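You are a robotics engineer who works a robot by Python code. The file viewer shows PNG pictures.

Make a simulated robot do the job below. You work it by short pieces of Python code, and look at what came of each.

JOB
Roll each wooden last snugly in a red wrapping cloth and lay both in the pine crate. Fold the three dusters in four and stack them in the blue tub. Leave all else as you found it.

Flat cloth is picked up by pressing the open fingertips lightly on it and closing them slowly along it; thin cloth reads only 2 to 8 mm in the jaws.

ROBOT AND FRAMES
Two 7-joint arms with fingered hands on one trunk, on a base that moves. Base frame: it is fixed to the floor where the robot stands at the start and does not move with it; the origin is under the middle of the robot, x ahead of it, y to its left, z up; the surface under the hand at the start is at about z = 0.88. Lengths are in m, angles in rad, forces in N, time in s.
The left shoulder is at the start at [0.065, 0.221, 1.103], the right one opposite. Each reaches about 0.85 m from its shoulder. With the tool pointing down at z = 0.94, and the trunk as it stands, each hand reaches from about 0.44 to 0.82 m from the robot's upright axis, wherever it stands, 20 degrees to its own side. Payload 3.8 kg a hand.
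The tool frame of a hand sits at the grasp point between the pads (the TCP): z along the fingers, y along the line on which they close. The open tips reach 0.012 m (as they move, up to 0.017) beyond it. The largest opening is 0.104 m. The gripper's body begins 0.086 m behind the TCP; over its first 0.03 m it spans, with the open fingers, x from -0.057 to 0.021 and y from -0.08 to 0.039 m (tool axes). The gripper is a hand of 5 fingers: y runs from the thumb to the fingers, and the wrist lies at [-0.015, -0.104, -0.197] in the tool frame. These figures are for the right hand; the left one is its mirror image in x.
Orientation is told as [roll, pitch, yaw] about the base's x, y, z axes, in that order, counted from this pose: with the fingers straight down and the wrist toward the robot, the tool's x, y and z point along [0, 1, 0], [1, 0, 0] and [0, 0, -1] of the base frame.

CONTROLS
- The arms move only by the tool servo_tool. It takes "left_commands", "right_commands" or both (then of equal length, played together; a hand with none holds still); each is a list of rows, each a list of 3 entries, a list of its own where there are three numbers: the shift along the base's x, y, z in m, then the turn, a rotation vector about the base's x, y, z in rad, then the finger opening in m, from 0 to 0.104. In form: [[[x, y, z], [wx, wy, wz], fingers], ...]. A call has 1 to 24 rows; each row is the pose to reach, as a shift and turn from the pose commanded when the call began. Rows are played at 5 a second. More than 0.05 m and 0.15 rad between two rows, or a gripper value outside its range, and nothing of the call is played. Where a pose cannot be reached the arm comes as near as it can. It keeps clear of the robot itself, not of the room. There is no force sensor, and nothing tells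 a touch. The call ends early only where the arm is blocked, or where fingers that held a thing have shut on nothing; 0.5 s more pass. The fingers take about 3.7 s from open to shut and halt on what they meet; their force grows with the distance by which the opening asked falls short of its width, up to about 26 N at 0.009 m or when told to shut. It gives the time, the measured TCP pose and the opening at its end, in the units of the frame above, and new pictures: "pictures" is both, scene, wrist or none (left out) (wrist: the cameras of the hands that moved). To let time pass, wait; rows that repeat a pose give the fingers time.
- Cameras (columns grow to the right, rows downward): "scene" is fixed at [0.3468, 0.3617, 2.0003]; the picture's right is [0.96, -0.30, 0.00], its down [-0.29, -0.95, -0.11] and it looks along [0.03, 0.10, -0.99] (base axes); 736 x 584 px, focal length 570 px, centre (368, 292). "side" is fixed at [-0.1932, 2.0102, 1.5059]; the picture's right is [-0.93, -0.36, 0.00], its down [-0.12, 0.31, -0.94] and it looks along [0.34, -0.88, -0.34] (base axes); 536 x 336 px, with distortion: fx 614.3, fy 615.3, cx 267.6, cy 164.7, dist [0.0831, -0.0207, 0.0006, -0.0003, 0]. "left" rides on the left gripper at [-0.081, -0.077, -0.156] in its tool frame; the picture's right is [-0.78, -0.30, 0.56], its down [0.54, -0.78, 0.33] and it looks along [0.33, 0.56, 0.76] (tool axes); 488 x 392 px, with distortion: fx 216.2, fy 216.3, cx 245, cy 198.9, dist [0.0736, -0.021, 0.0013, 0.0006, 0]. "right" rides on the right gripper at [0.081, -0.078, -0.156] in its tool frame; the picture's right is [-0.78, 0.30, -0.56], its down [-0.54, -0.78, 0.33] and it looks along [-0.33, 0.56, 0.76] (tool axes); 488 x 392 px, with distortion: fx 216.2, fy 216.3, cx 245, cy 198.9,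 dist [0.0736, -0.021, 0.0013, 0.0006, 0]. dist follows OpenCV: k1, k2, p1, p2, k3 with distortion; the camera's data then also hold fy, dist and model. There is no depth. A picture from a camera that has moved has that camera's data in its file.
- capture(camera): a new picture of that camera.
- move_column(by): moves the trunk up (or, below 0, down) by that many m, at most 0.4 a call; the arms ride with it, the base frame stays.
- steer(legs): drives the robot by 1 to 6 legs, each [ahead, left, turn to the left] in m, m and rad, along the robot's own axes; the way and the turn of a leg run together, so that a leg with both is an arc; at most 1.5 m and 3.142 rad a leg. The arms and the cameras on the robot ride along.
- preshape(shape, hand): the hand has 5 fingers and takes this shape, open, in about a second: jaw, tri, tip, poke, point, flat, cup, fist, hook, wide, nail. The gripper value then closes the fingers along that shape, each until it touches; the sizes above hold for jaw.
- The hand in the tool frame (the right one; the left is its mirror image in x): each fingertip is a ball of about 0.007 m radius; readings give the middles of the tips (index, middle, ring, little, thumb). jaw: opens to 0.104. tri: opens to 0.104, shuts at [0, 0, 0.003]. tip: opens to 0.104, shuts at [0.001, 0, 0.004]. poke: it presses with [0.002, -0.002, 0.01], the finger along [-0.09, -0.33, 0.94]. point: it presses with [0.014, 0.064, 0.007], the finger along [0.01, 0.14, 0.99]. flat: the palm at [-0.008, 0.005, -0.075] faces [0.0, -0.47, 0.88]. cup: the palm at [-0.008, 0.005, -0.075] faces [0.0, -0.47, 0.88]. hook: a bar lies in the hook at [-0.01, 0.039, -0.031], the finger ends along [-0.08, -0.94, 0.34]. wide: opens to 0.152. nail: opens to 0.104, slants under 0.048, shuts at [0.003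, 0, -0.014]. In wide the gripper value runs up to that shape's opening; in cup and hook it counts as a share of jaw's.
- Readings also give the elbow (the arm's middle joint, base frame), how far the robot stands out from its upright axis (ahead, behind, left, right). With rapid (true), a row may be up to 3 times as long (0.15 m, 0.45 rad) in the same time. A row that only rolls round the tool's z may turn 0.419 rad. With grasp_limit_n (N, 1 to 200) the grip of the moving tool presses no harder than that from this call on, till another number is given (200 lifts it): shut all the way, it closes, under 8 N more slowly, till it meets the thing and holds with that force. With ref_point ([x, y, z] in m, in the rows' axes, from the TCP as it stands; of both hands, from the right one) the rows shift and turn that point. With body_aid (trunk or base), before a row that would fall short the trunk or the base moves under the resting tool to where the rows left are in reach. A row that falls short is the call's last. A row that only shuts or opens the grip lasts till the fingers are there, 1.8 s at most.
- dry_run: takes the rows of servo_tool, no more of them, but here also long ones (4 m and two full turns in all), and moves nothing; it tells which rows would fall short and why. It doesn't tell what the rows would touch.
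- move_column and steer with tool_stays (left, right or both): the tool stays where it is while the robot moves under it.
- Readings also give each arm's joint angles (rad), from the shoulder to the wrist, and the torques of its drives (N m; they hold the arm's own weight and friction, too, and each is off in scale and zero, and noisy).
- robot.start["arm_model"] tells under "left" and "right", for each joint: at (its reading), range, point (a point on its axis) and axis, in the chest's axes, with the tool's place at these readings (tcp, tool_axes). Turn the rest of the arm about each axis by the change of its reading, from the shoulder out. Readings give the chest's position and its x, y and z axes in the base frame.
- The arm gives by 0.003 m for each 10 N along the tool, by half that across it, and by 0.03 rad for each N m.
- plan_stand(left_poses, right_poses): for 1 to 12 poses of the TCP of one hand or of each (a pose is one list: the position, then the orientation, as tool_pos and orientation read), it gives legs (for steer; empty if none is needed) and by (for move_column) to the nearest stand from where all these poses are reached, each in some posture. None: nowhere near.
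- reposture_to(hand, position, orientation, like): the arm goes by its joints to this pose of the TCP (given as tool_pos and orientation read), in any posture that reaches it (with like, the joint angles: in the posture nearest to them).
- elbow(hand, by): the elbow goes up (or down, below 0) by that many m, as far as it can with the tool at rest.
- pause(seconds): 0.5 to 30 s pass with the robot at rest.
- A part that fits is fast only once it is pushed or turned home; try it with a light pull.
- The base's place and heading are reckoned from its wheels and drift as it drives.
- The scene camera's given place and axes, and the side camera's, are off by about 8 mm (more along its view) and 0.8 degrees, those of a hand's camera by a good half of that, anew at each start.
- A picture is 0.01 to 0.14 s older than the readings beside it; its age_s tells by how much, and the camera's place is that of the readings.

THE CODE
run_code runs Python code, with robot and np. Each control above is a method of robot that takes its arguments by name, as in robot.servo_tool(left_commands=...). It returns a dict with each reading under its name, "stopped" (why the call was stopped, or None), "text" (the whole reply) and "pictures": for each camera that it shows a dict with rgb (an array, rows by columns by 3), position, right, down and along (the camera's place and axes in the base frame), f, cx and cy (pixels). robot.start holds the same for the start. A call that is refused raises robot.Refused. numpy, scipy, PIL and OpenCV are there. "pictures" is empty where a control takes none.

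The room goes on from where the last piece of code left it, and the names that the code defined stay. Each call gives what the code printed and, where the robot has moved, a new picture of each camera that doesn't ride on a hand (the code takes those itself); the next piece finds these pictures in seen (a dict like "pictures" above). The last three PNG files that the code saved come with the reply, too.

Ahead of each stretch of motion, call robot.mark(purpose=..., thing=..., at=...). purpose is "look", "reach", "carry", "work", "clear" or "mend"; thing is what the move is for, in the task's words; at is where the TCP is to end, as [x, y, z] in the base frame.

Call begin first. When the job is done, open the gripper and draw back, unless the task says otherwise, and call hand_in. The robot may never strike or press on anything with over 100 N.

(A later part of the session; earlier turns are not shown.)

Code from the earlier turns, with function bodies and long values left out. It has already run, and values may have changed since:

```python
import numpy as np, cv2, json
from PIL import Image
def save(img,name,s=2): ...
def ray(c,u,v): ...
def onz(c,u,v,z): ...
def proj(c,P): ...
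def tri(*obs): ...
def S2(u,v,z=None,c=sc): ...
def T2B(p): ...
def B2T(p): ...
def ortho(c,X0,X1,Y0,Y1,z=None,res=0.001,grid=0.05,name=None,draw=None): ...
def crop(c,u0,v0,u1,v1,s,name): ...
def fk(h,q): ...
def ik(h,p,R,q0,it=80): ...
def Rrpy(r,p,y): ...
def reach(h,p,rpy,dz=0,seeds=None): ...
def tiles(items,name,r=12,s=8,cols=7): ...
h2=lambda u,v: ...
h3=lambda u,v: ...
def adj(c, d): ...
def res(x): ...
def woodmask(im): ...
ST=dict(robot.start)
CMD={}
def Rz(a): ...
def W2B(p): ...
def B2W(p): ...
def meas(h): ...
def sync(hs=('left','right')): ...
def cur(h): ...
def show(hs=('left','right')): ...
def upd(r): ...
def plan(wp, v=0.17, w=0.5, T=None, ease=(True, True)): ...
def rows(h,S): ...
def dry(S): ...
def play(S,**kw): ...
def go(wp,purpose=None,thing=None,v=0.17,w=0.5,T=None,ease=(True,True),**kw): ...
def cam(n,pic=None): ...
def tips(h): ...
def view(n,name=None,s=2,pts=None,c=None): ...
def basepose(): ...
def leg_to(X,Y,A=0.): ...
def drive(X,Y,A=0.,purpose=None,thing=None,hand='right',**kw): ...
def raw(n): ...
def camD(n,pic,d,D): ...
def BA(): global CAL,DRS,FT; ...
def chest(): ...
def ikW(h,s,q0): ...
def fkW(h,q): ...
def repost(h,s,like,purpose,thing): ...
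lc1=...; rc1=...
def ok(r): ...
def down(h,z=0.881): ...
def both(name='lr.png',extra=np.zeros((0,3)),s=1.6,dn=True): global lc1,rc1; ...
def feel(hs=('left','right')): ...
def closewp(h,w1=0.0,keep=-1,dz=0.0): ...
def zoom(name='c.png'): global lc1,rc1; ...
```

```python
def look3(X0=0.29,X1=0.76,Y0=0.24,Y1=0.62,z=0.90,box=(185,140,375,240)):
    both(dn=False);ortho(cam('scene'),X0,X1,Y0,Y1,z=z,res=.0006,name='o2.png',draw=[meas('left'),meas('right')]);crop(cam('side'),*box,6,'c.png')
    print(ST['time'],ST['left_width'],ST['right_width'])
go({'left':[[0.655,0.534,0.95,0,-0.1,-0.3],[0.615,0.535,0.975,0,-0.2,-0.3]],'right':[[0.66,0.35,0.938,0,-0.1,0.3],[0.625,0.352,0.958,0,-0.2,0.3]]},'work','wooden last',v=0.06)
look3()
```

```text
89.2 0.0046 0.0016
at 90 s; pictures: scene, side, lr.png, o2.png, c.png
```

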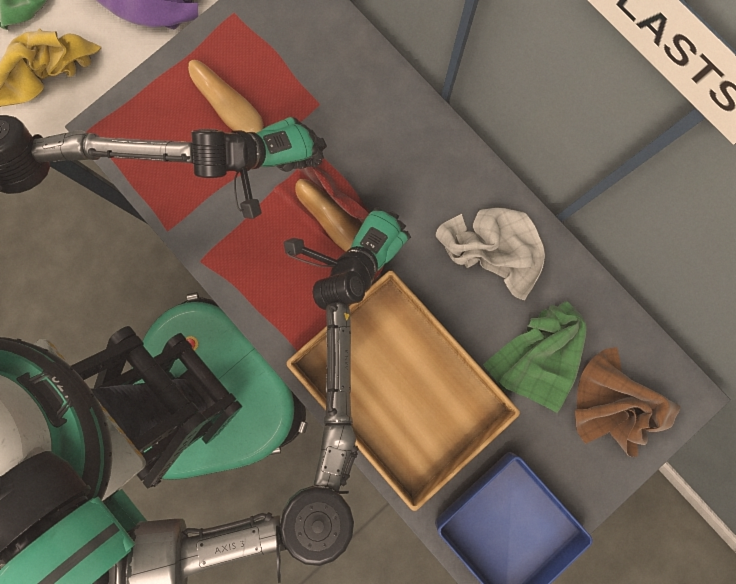

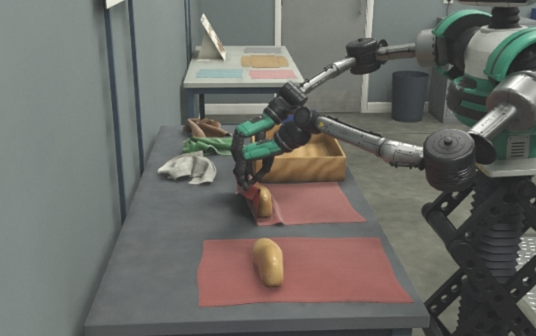

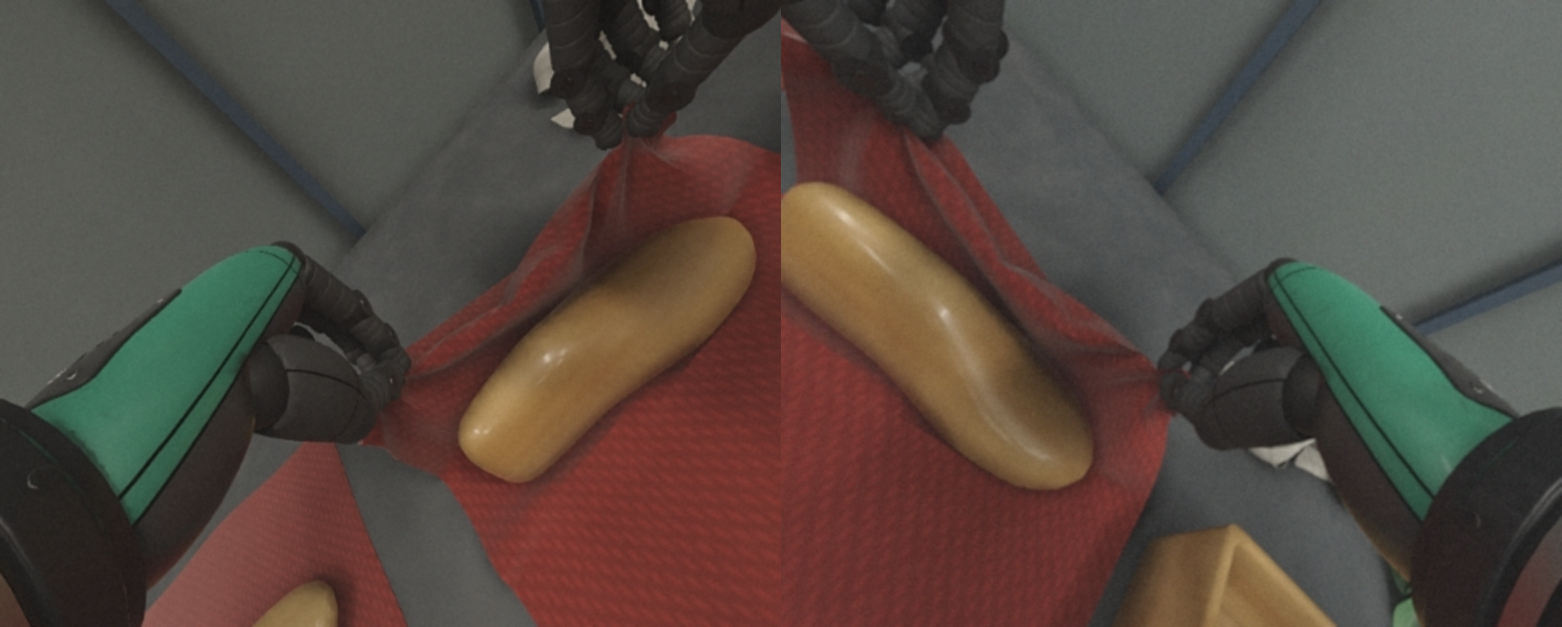

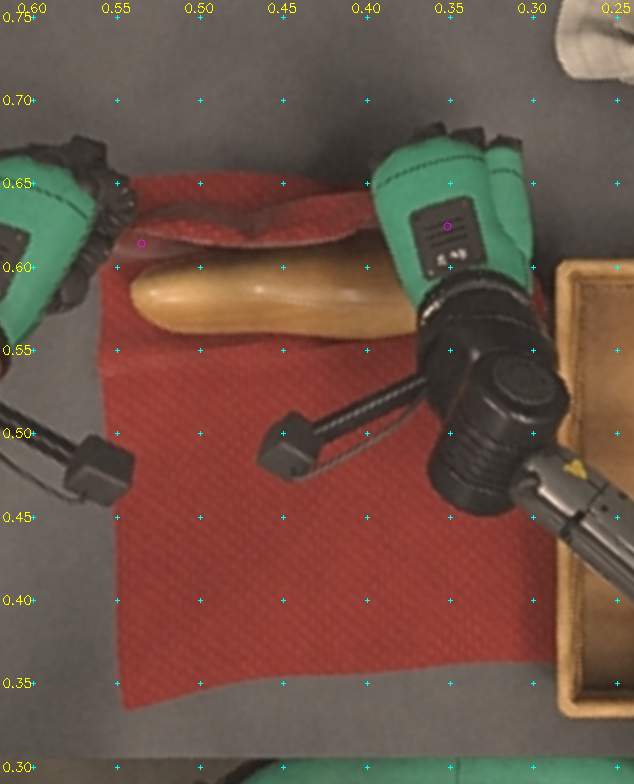

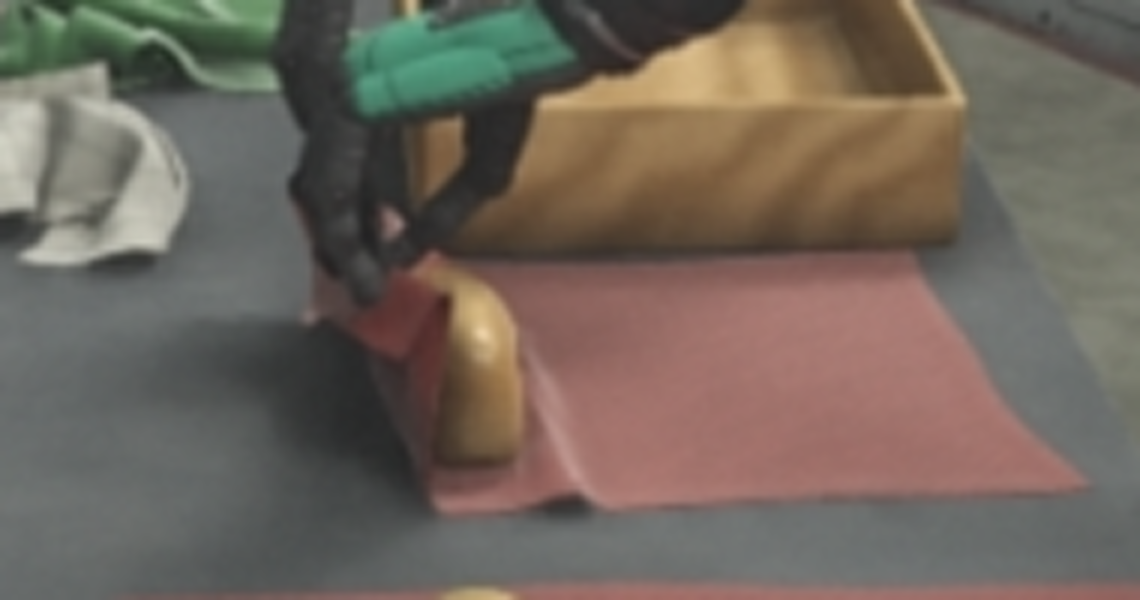

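```python
wp={'left':[[0.593,0.536,0.987,0,-0.28,-0.3],[0.56,0.537,0.968,0,-0.38,-0.3],[0.54,0.537,0.935,0,-0.45,-0.3]],
    'right':[[0.598,0.35,0.969,0,-0.28,0.3],[0.565,0.35,0.953,0,-0.38,0.3],[0.543,0.35,0.925,0,-0.45,0.3]]}
if ok(dry(plan(wp,v=0.06))):
    go(wp,'work','wooden last',v=0.06);look3()
```

```text
DRY 9 every row is in reach
left fingertips at the last pose, as now bent (base frame): [[0.284, 0.693, 0.935], [0.283, 0.708, 0.937], [0.275, 0.724, 0.937], [0.27, 0.738, 0.949], [0.276, 0.696, 0.938]]
right fingertips at the last pose, as now bent (base frame): [[0.357, 0.539, 0.928], [0.365, 0.522, 0.926], [0.374, 0.507, 0.928], [0.381, 0.493, 0.939], [0.351, 0.527, 0.926]]
92.1 0.0038 0.0016
at 92 s; pictures: scene, side, lr.png, o2.png, c.png
```

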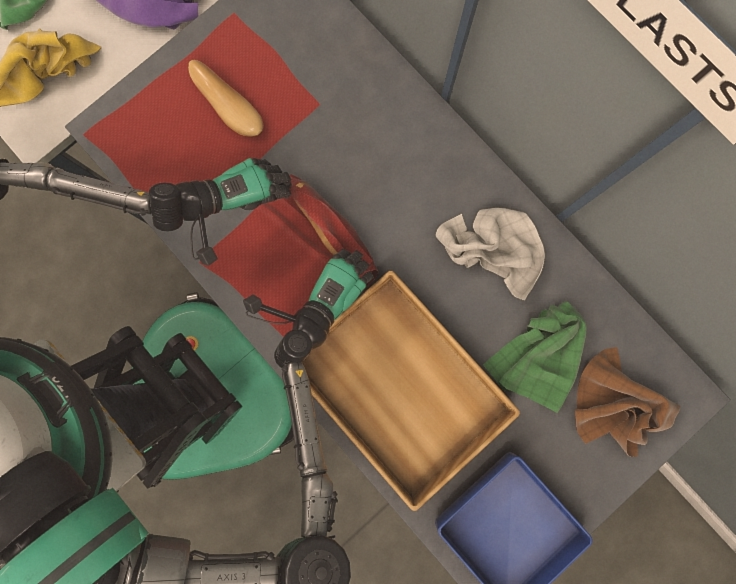

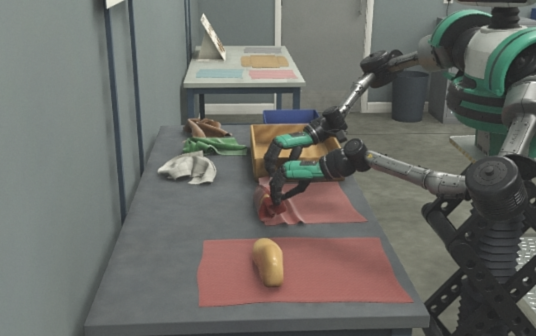

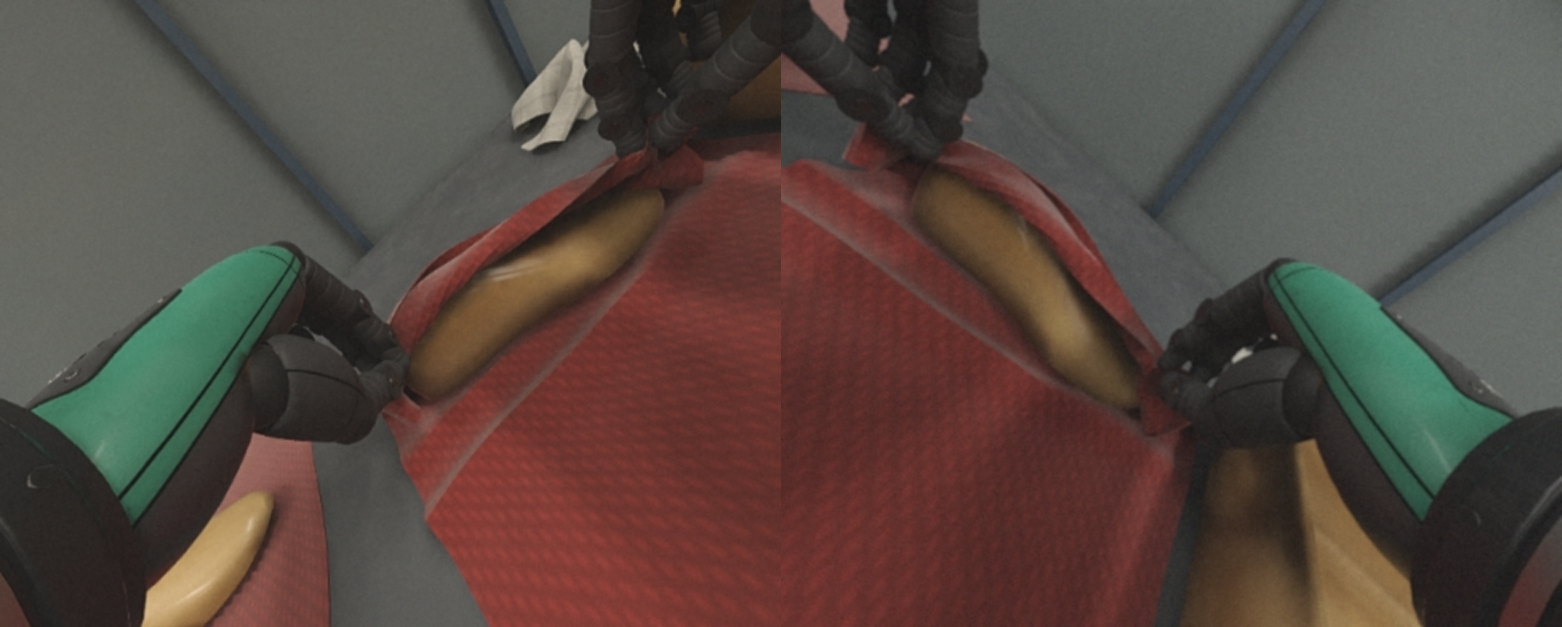

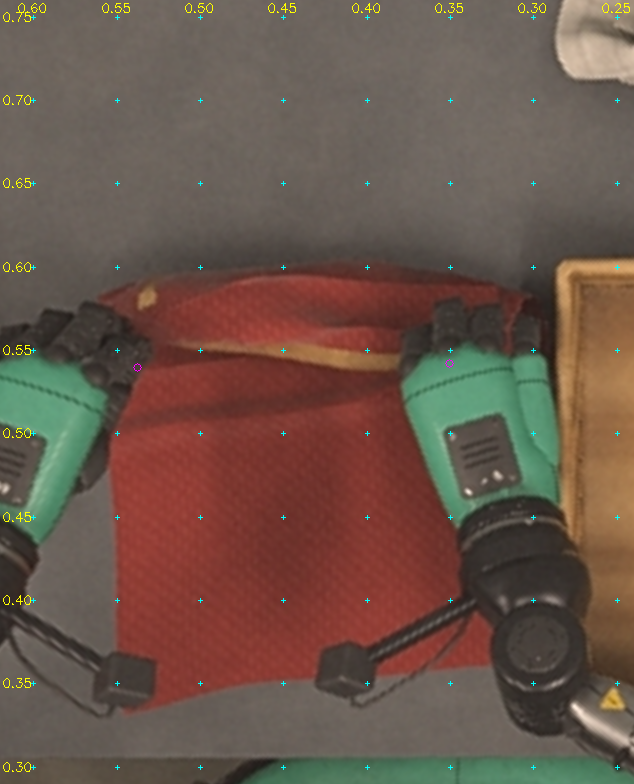

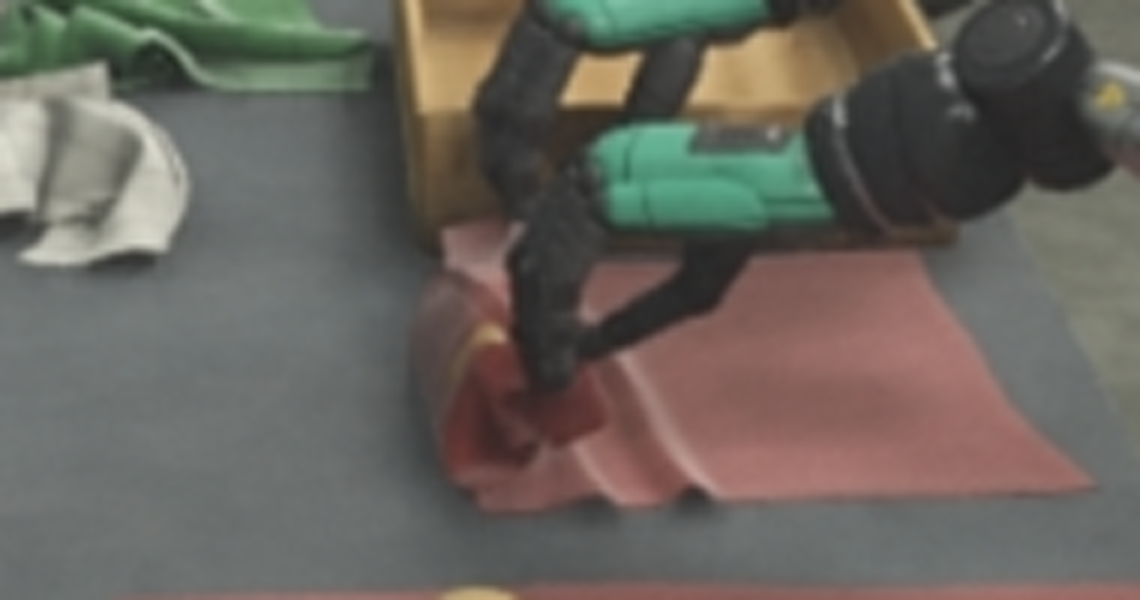

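```python
go({'left':[[0.53,0.539,0.93,None,None,None,0.02],[0.505,0.542,0.928,None,None,None,0.034],[0.485,0.545,0.975,0,-0.3,-0.3,0.04]],
    'right':[[0.532,0.35,0.92,None,None,None,0.02],[0.508,0.35,0.916,None,None,None,0.034],[0.485,0.352,0.975,0,-0.3,0.3,0.04]]},'clear','red wrapping cloth',T=[0.8,0.6,0.8])
look3()
```

```text
94.8 0.0389 0.0394
at 95 s; pictures: scene, side, lr.png, o2.png, c.png
```

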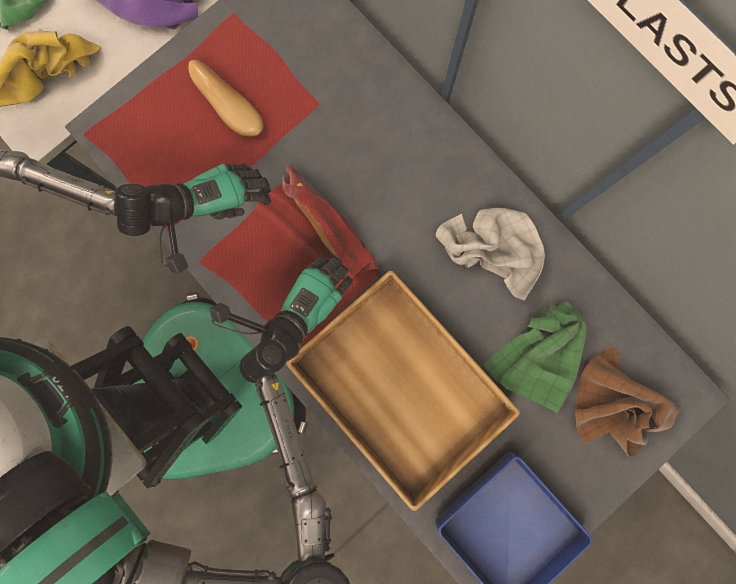

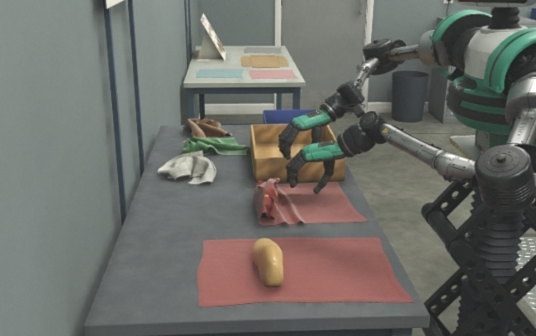

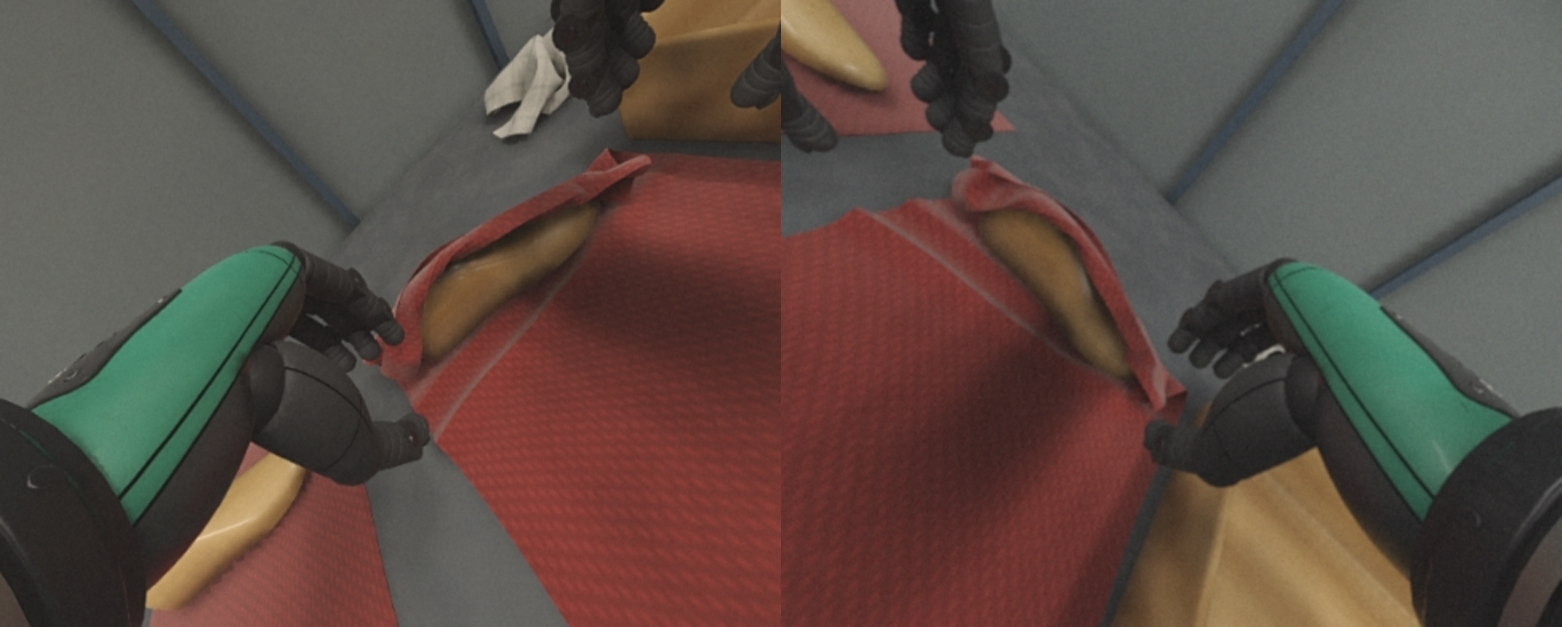

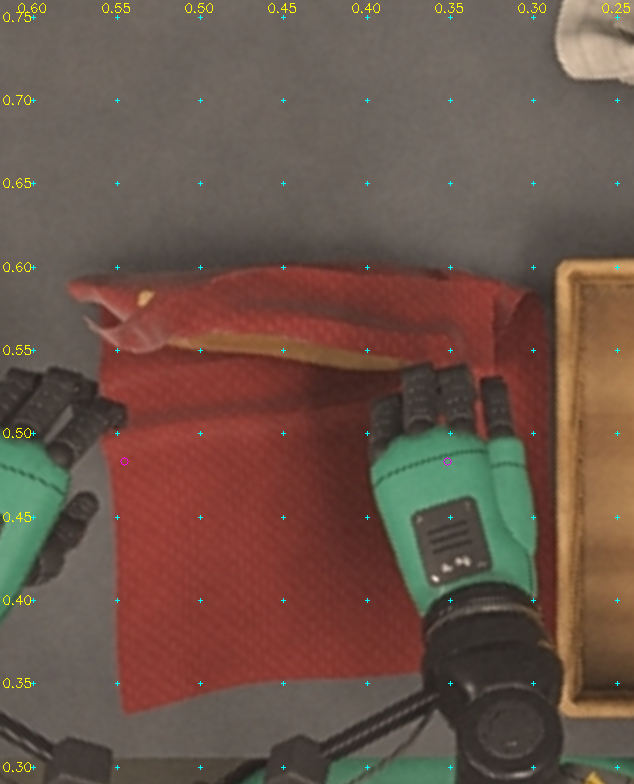

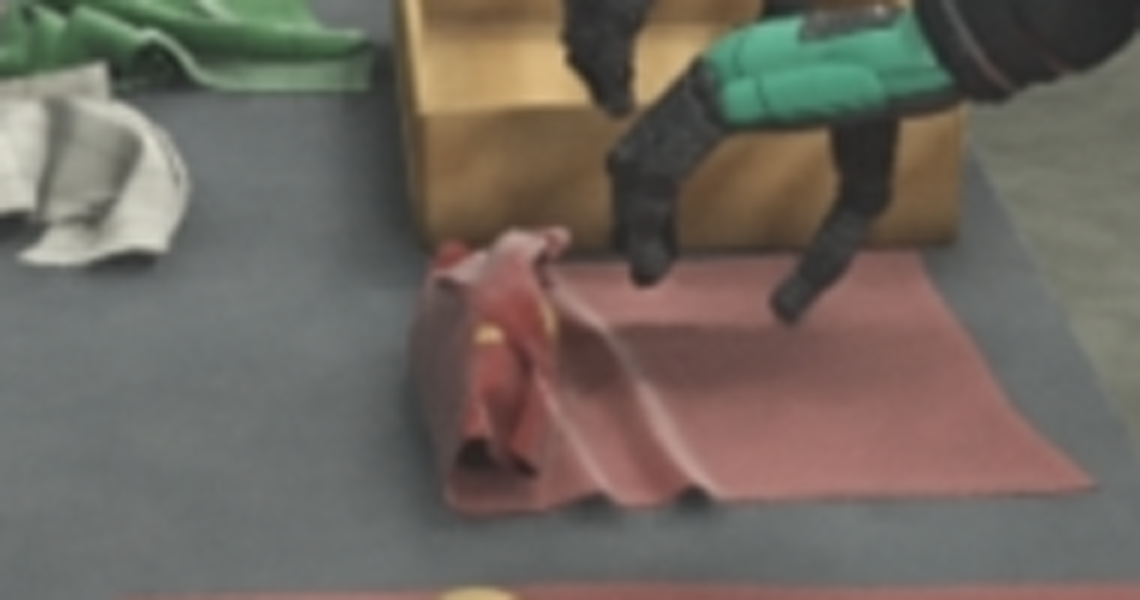

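```python
wp={'left':[[0.41,0.52,0.965,0,-0.1,-0.33,0.05],[0.368,0.508,0.92,0,-0.02,-0.35,0.056]],'right':[[0.42,0.35,0.968,0,-0.1,0.33,0.05],[0.386,0.349,0.92,0,-0.02,0.35,0.056]]}
r=dry(plan({h:wp[h]+[[None,None,0.885]] for h in wp}))
if ok(r):
    go(wp,'reach','red wrapping cloth',v=0.14);show();both()
    Image.fromarray(np.hstack([ortho(c,0.29,0.62,0.26,0.6,z=0.881,res=.0005,draw=np.r_[tips('left'),tips('right')]) for c in(lc1,rc1)])).save('o.png')
```

```text
DRY 6 every row is in reach
left fingertips at the last pose, as now bent (base frame): [[0.156, 0.595, 0.882], [0.155, 0.612, 0.882], [0.154, 0.629, 0.886], [0.156, 0.644, 0.898], [0.101, 0.598, 0.881]]
right fingertips at the last pose, as now bent (base frame): [[0.225, 0.484, 0.883], [0.237, 0.472, 0.883], [0.25, 0.46, 0.887], [0.261, 0.451, 0.899], [0.192, 0.441, 0.883]]
t 96.5 stopped None base [-0.1856, 0.3901, 0.419] chest [-0.2003, 0.3828, 1.253]
left [ 0.3669  0.5085  0.9201  0.     -0.019  -0.3518] cmd [ 0.368  0.508  0.92   0.    -0.02  -0.35   0.056] w 0.0548 
   q [0.721, 0.853, -1.176, 2.313, 0.394, -1.309, 0.99] tau [9.92, 1.56, 5.87, 4.15, -0.56, 0.44, 0.03] elb [0.1597 0.8695 1.092 ]
right [ 0.3848  0.349   0.9218 -0.005  -0.023   0.3532] cmd [ 0.386  0.349  0.92   0.    -0.02   0.35   0.056] w 0.0545 
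   q [1.232, 1.014, -1.648, 2.299, 0.524, -1.086, 1.175] tau [11.51, 1.44, 5.43, 3.34, -0.75, 0.56, -0.09] elb [ 0.1826 -0.0077  1.182 ]
at 96 s; pictures: scene, side, lr.png, o.png
```

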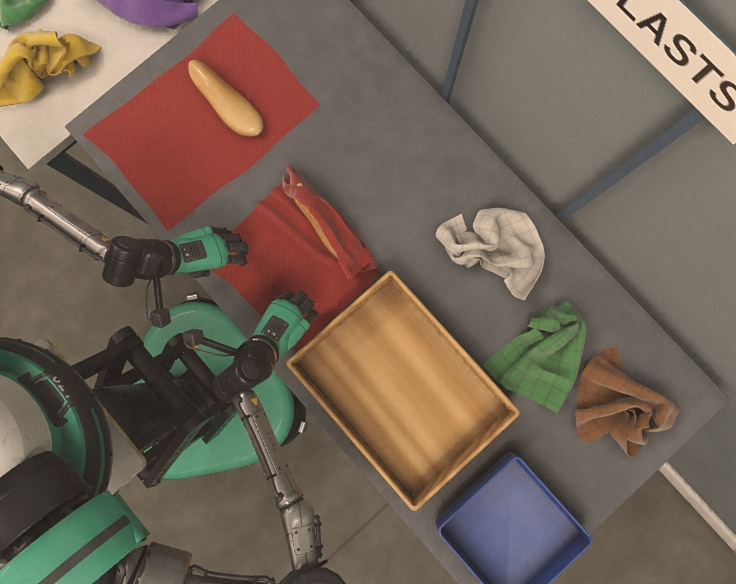

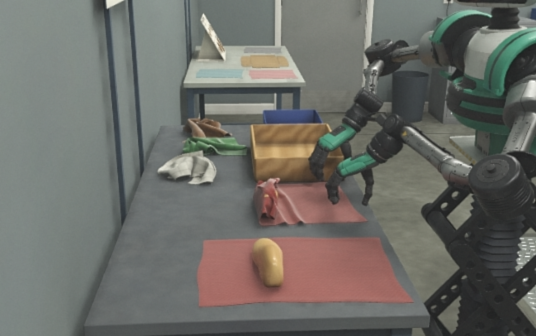

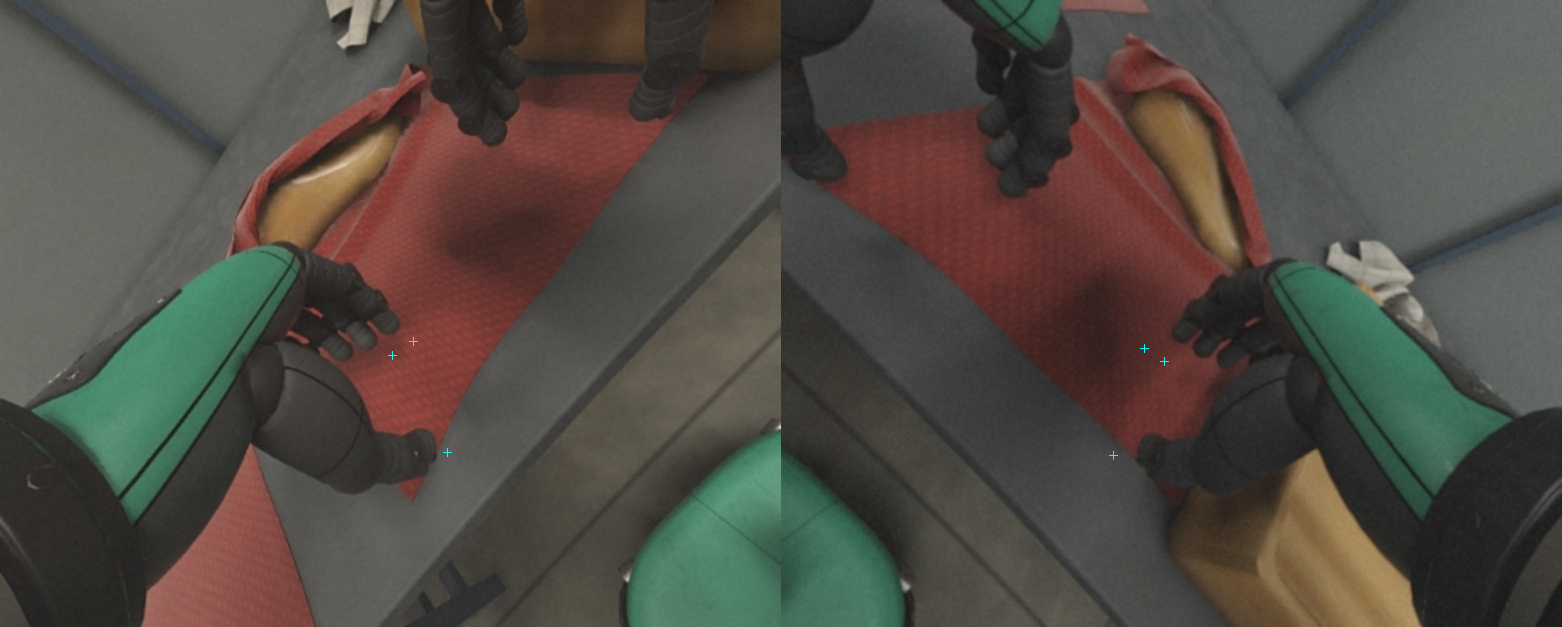

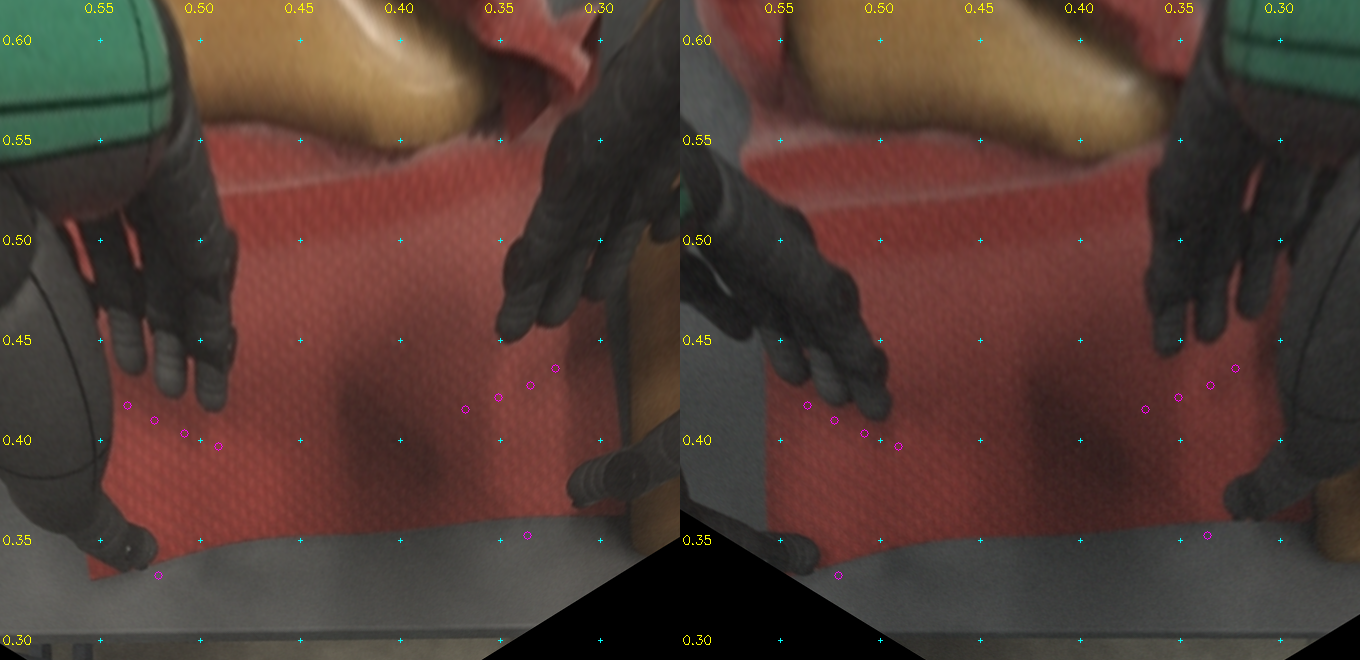

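```python
REF={}
def ref(hs=('left','right')):
    for h in hs: REF[h]=np.array(ST[h+'_joint torques'])
def fz(h):
    cp,ca=chest();p,R,pts,axs=fk(h,ST[h+'_joint angles']);J=(ca@np.cross(axs,p-pts).T)[2]
    w=np.array([1,1,1.5,1.5,4,4,4.]);d=(np.array(ST[h+'_joint torques'])-REF[h])
    return float(-(J*w)@(d*w)/((J*w)@(J*w)))
def feel(hs=('left','right')):
    for h in hs:
        print(h,'z %.4f'%meas(h)[2],'err mm',((meas(h)-cur(h)[:6])*1000).round(1),'w',ST[h+'_width'],'Fz %.1f'%fz(h),'tipz',tips(h)[[0,1,4],2],'y',np.array(ST[h+'_fingertips'])[[0,1,4],1])
ref()
go({'left':[[0.368,0.508,0.889]],'right':[[0.387,0.349,0.886]]},'work','red wrapping cloth',T=[1.0]);feel()
```

```text
left z 0.8938 err mm [-1.2  0.   4.8  0.   1.  -3.8] w 0.0556 Fz 8.3 tipz [0.8905 0.8906 0.89  ] y [ 0.0344  0.0353 -0.0352]
right z 0.8908 err mm [-1.3  1.   4.8 -5.  -1.   3.2] w 0.0548 Fz 5.3 tipz [0.8874 0.888  0.887 ] y [ 0.0352  0.0349 -0.0356]
at 98 s; pictures: scene, side
```

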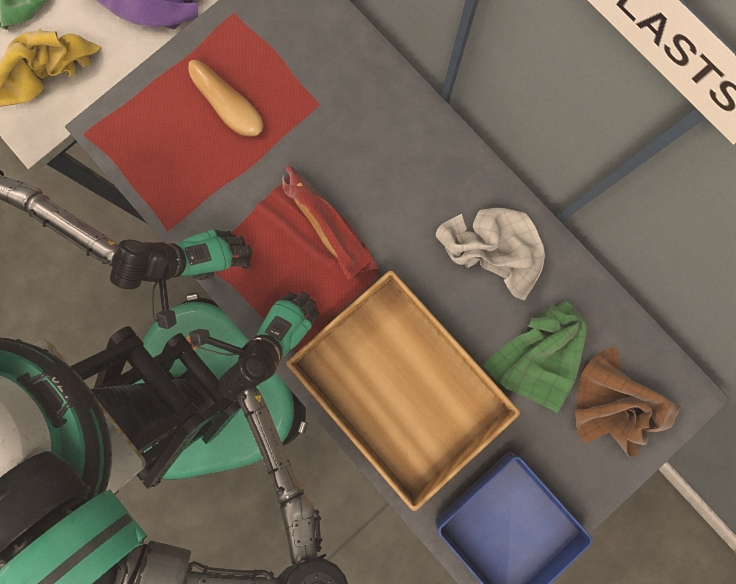

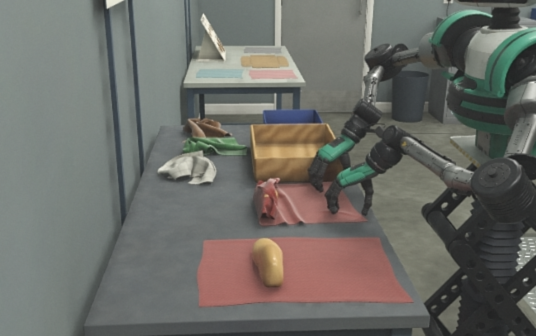

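```python
go({'left':[[None,None,0.8882,None,None,None,0.045],[None,None,0.888,None,None,None,0.0]],'right':[[None,None,0.8842,None,None,None,0.045],[None,None,0.884,None,None,None,0.0]]},T=[0.6,2.6],ease=(False,False))
feel();zoom()
```

```text
STOP stopped in row 4 (right hand): the held thing left the tool; the commanded pose is now the measured one 0.0075495064771699105 time: 100.6
left_tool_pos: [0.1314, 0.5978, 0.8937]
left_orientation: [-0.002, -0.033, 0.066]
left_width: 0.0284
left_shape: jaw
left_fingertips: [[-0.0067, 0.0226, 0.0042], [0.0109, 0.0227, 0.0042], [0.0277, 0.0192, -0.0004], [0.0435, 0.0223, -0.0118], [0.0, -0.0158, 0.002]]
left_joint angles: [0.674, 0.845, -1.203, 2.262, 0.318, -1.237, 0.997]
left_joint torques: [9.03, 1.75, 4.8, 3.98, -0.27, 0.21, -0.01]
left_elbow: [-0.214, 0.838, 1.0839]
right_tool_pos: [0.2132, 0.4632, 0.8912]
right_orientation: [-0.003, -0.026, 0.775]
right_width: 0.0443
right_shape: jaw
right_fingertips: [[0.0056, 0.0
left z 0.8937 err mm [0. 0. 0. 0. 0. 0.] w 0.0284 Fz 2.6 tipz [0.8903 0.8902 0.8912] y [ 0.0226  0.0227 -0.0158]
right z 0.8912 err mm [0. 0. 0. 0. 0. 0.] w 0.0443 Fz 3.0 tipz [0.8885 0.8875 0.8866] y [ 0.0278  0.0272 -0.0339]
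at 101 s; pictures: scene, side, c.png
```

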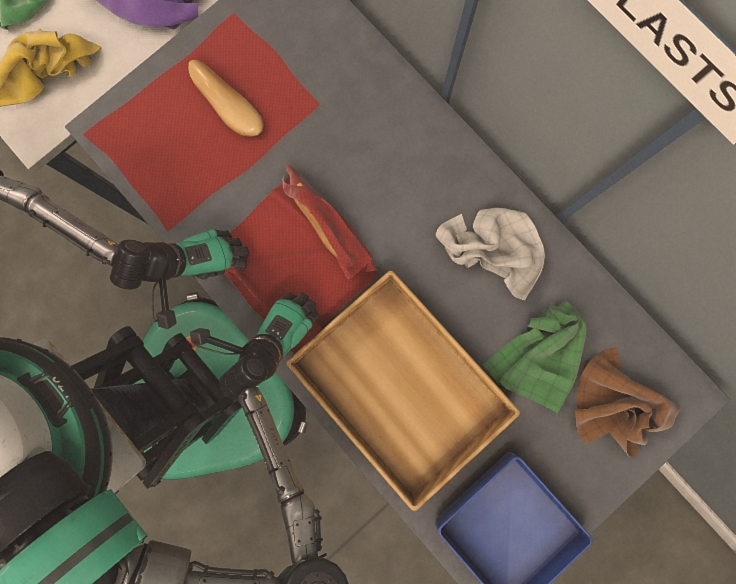

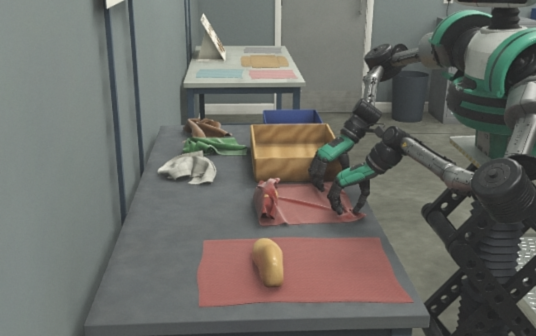

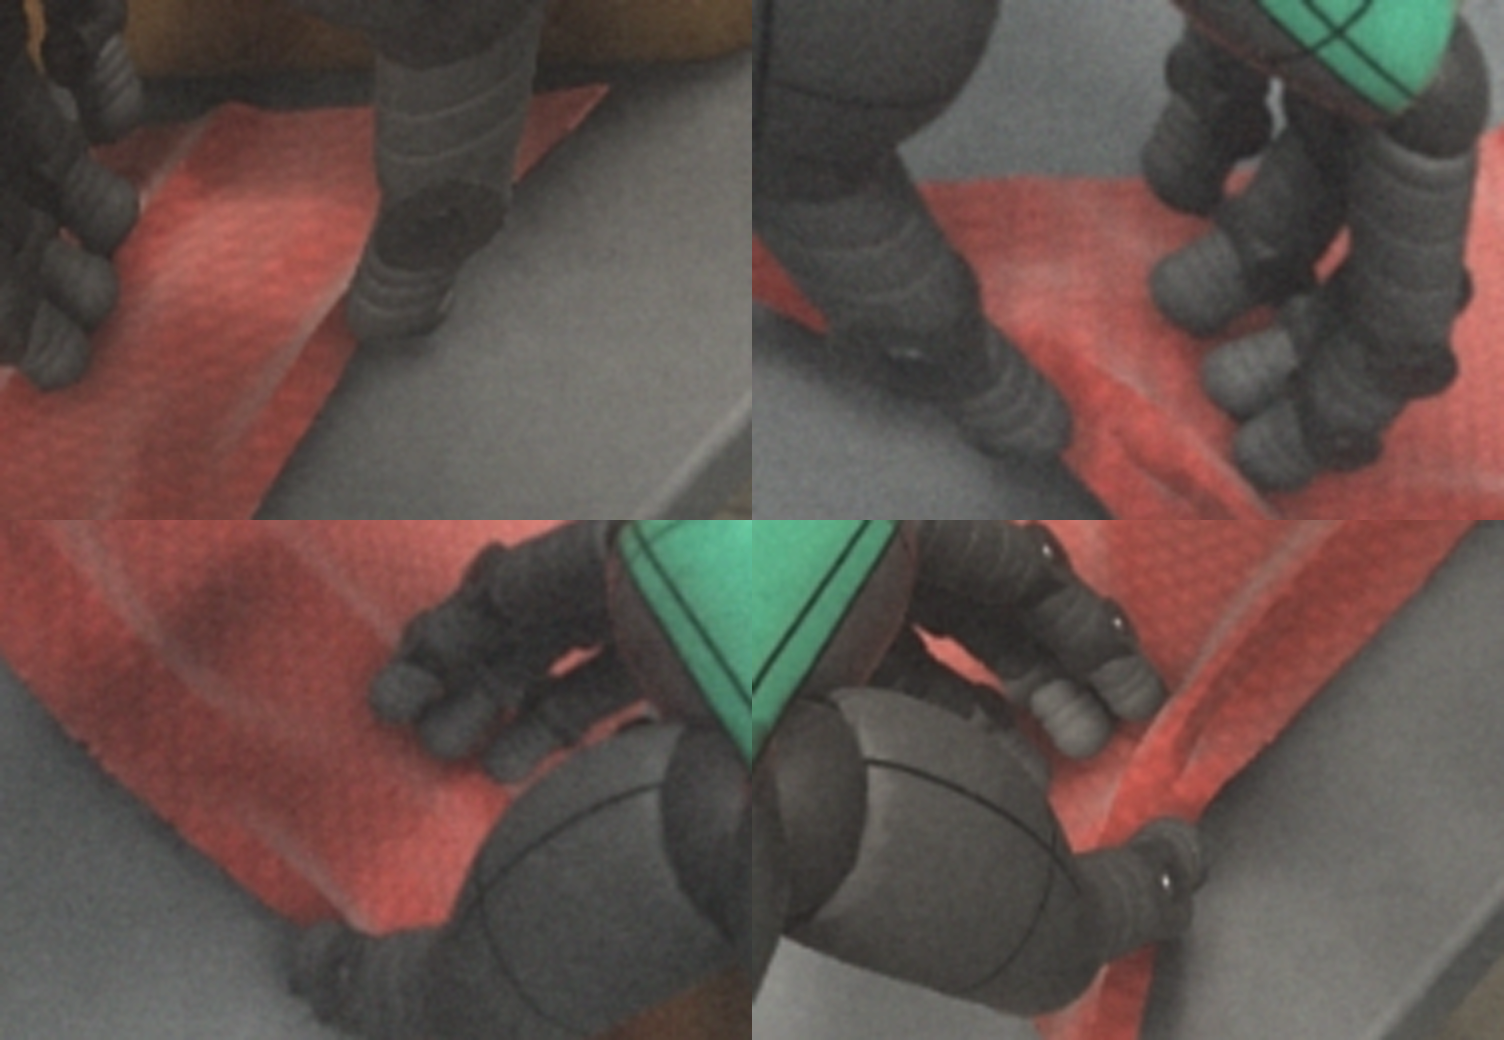

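```python
for h in('left','right'): CMD[h][2]=ST[h+'_width']
go({'left':[[None,None,0.889,0,-0.02,None,0.026],[None,None,0.8885,None,None,None,0.0]],'right':[[None,None,0.886,0,-0.02,None,0.04],[None,None,0.8855,None,None,None,0.0]]},T=[0.2,1.8],ease=(False,False))
feel();zoom()
```

```text
left z 0.8931 err mm [-0.2 -1.3  4.6 -5.  -4.   0. ] w 0.0073 Fz 11.4 tipz [0.8899 0.8918 0.8933] y [ 0.011   0.0089 -0.0009]
right z 0.8887 err mm [ -0.8   0.7   3.2   4.  -10.    2. ] w 0.0105 Fz 9.0 tipz [0.8859 0.8863 0.8895] y [0.0136 0.0098 0.0001]
at 104 s; pictures: scene, side, c.png
```

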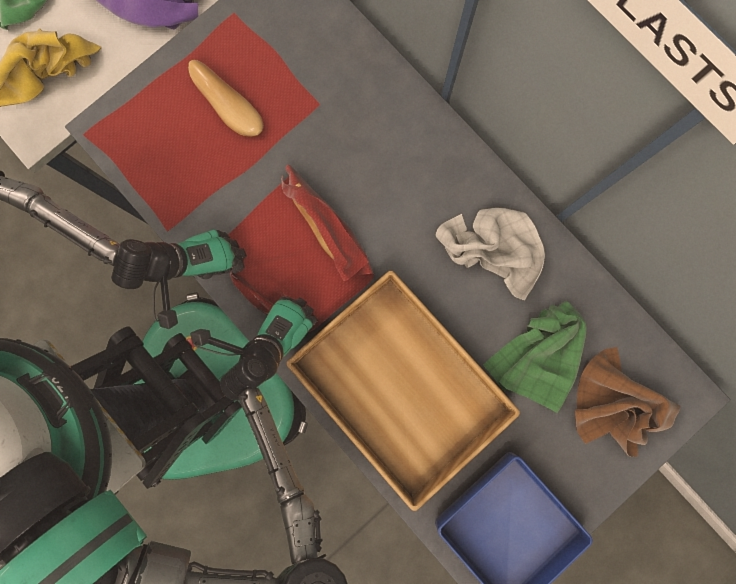

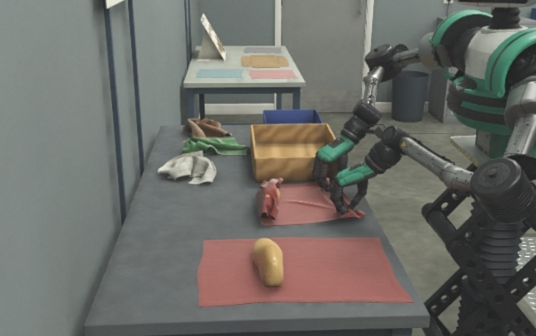

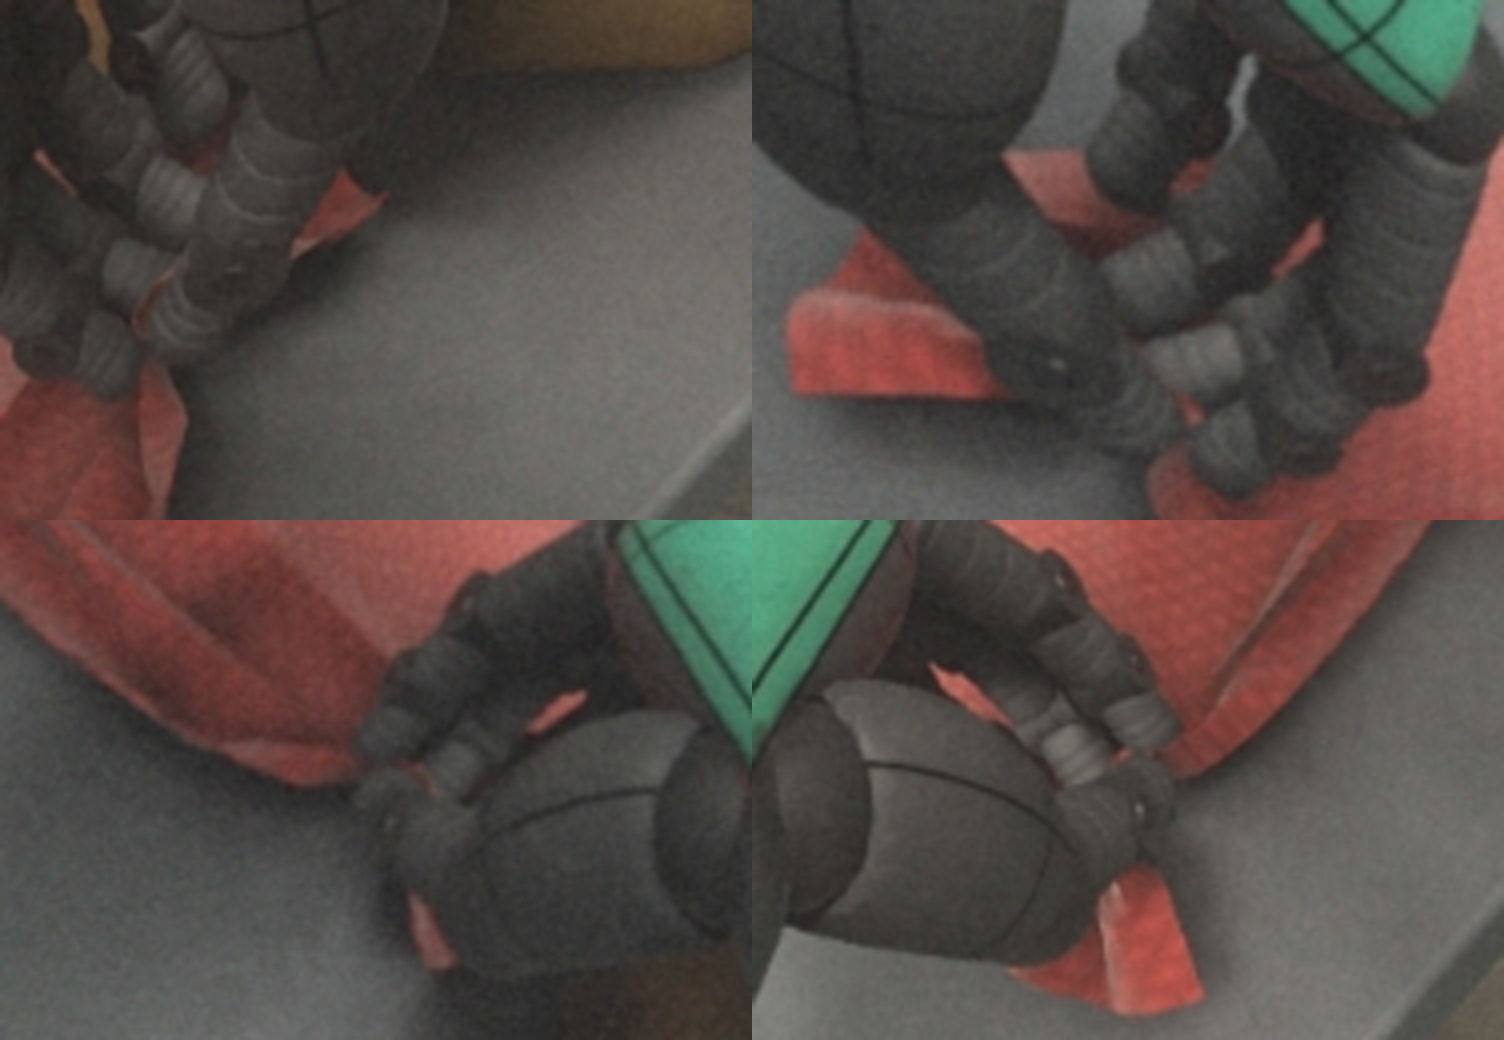

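```python
def arc(px,pz,L,a): return px-L*np.cos(a),pz+L*np.sin(a)
WL=[];WR=[]
for f,a in zip((0.1,0.4,0.7,1.0),(0.25,0.7,1.15,1.5)):
    x,z=arc(0.553,0.888,0.178,a);WL.append([x,0.508+0.014*f,z+0.003,0,0,-0.35])
    x,z=arc(0.545,0.885,0.153,a);WR.append([x,0.349+0.010*f,z+0.003,0,0,0.35])
print(np.array(WL),np.array(WR))
wp={'left':WL,'right':WR}
if ok(dry(plan(wp,v=0.1))):
    go(wp,'work','wooden last',v=[0.06,0.12,0.12,0.1]);look3(box=(185,100,375,240))
```

```text
[[ 0.3805  0.5094  0.935   0.      0.     -0.35  ]
 [ 0.4169  0.5136  1.0057  0.      0.     -0.35  ]
 [ 0.4803  0.5178  1.0535  0.      0.     -0.35  ]
 [ 0.5404  0.522   1.0686  0.      0.     -0.35  ]] [[0.3968 0.35   0.9259 0.     0.     0.35  ]
 [0.428  0.353  0.9866 0.     0.     0.35  ]
 [0.4825 0.356  1.0277 0.     0.     0.35  ]
 [0.5342 0.359  1.0406 0.     0.     0.35  ]]
DRY 14 every row is in reach
left fingertips at the last pose, as now bent (base frame): [[0.293, 0.677, 1.064], [0.289, 0.694, 1.065], [0.286, 0.711, 1.067], [0.287, 0.725, 1.079], [0.28, 0.682, 1.067]]
right fingertips at the last pose, as now bent (base frame): [[0.347, 0.544, 1.036], [0.357, 0.529, 1.037], [0.369, 0.517, 1.039], [0.38, 0.509, 1.051], [0.341, 0.531, 1.04]]
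107.7 0.0057 0.0084
at 109 s; pictures: scene, side, lr.png, o2.png, c.png
```

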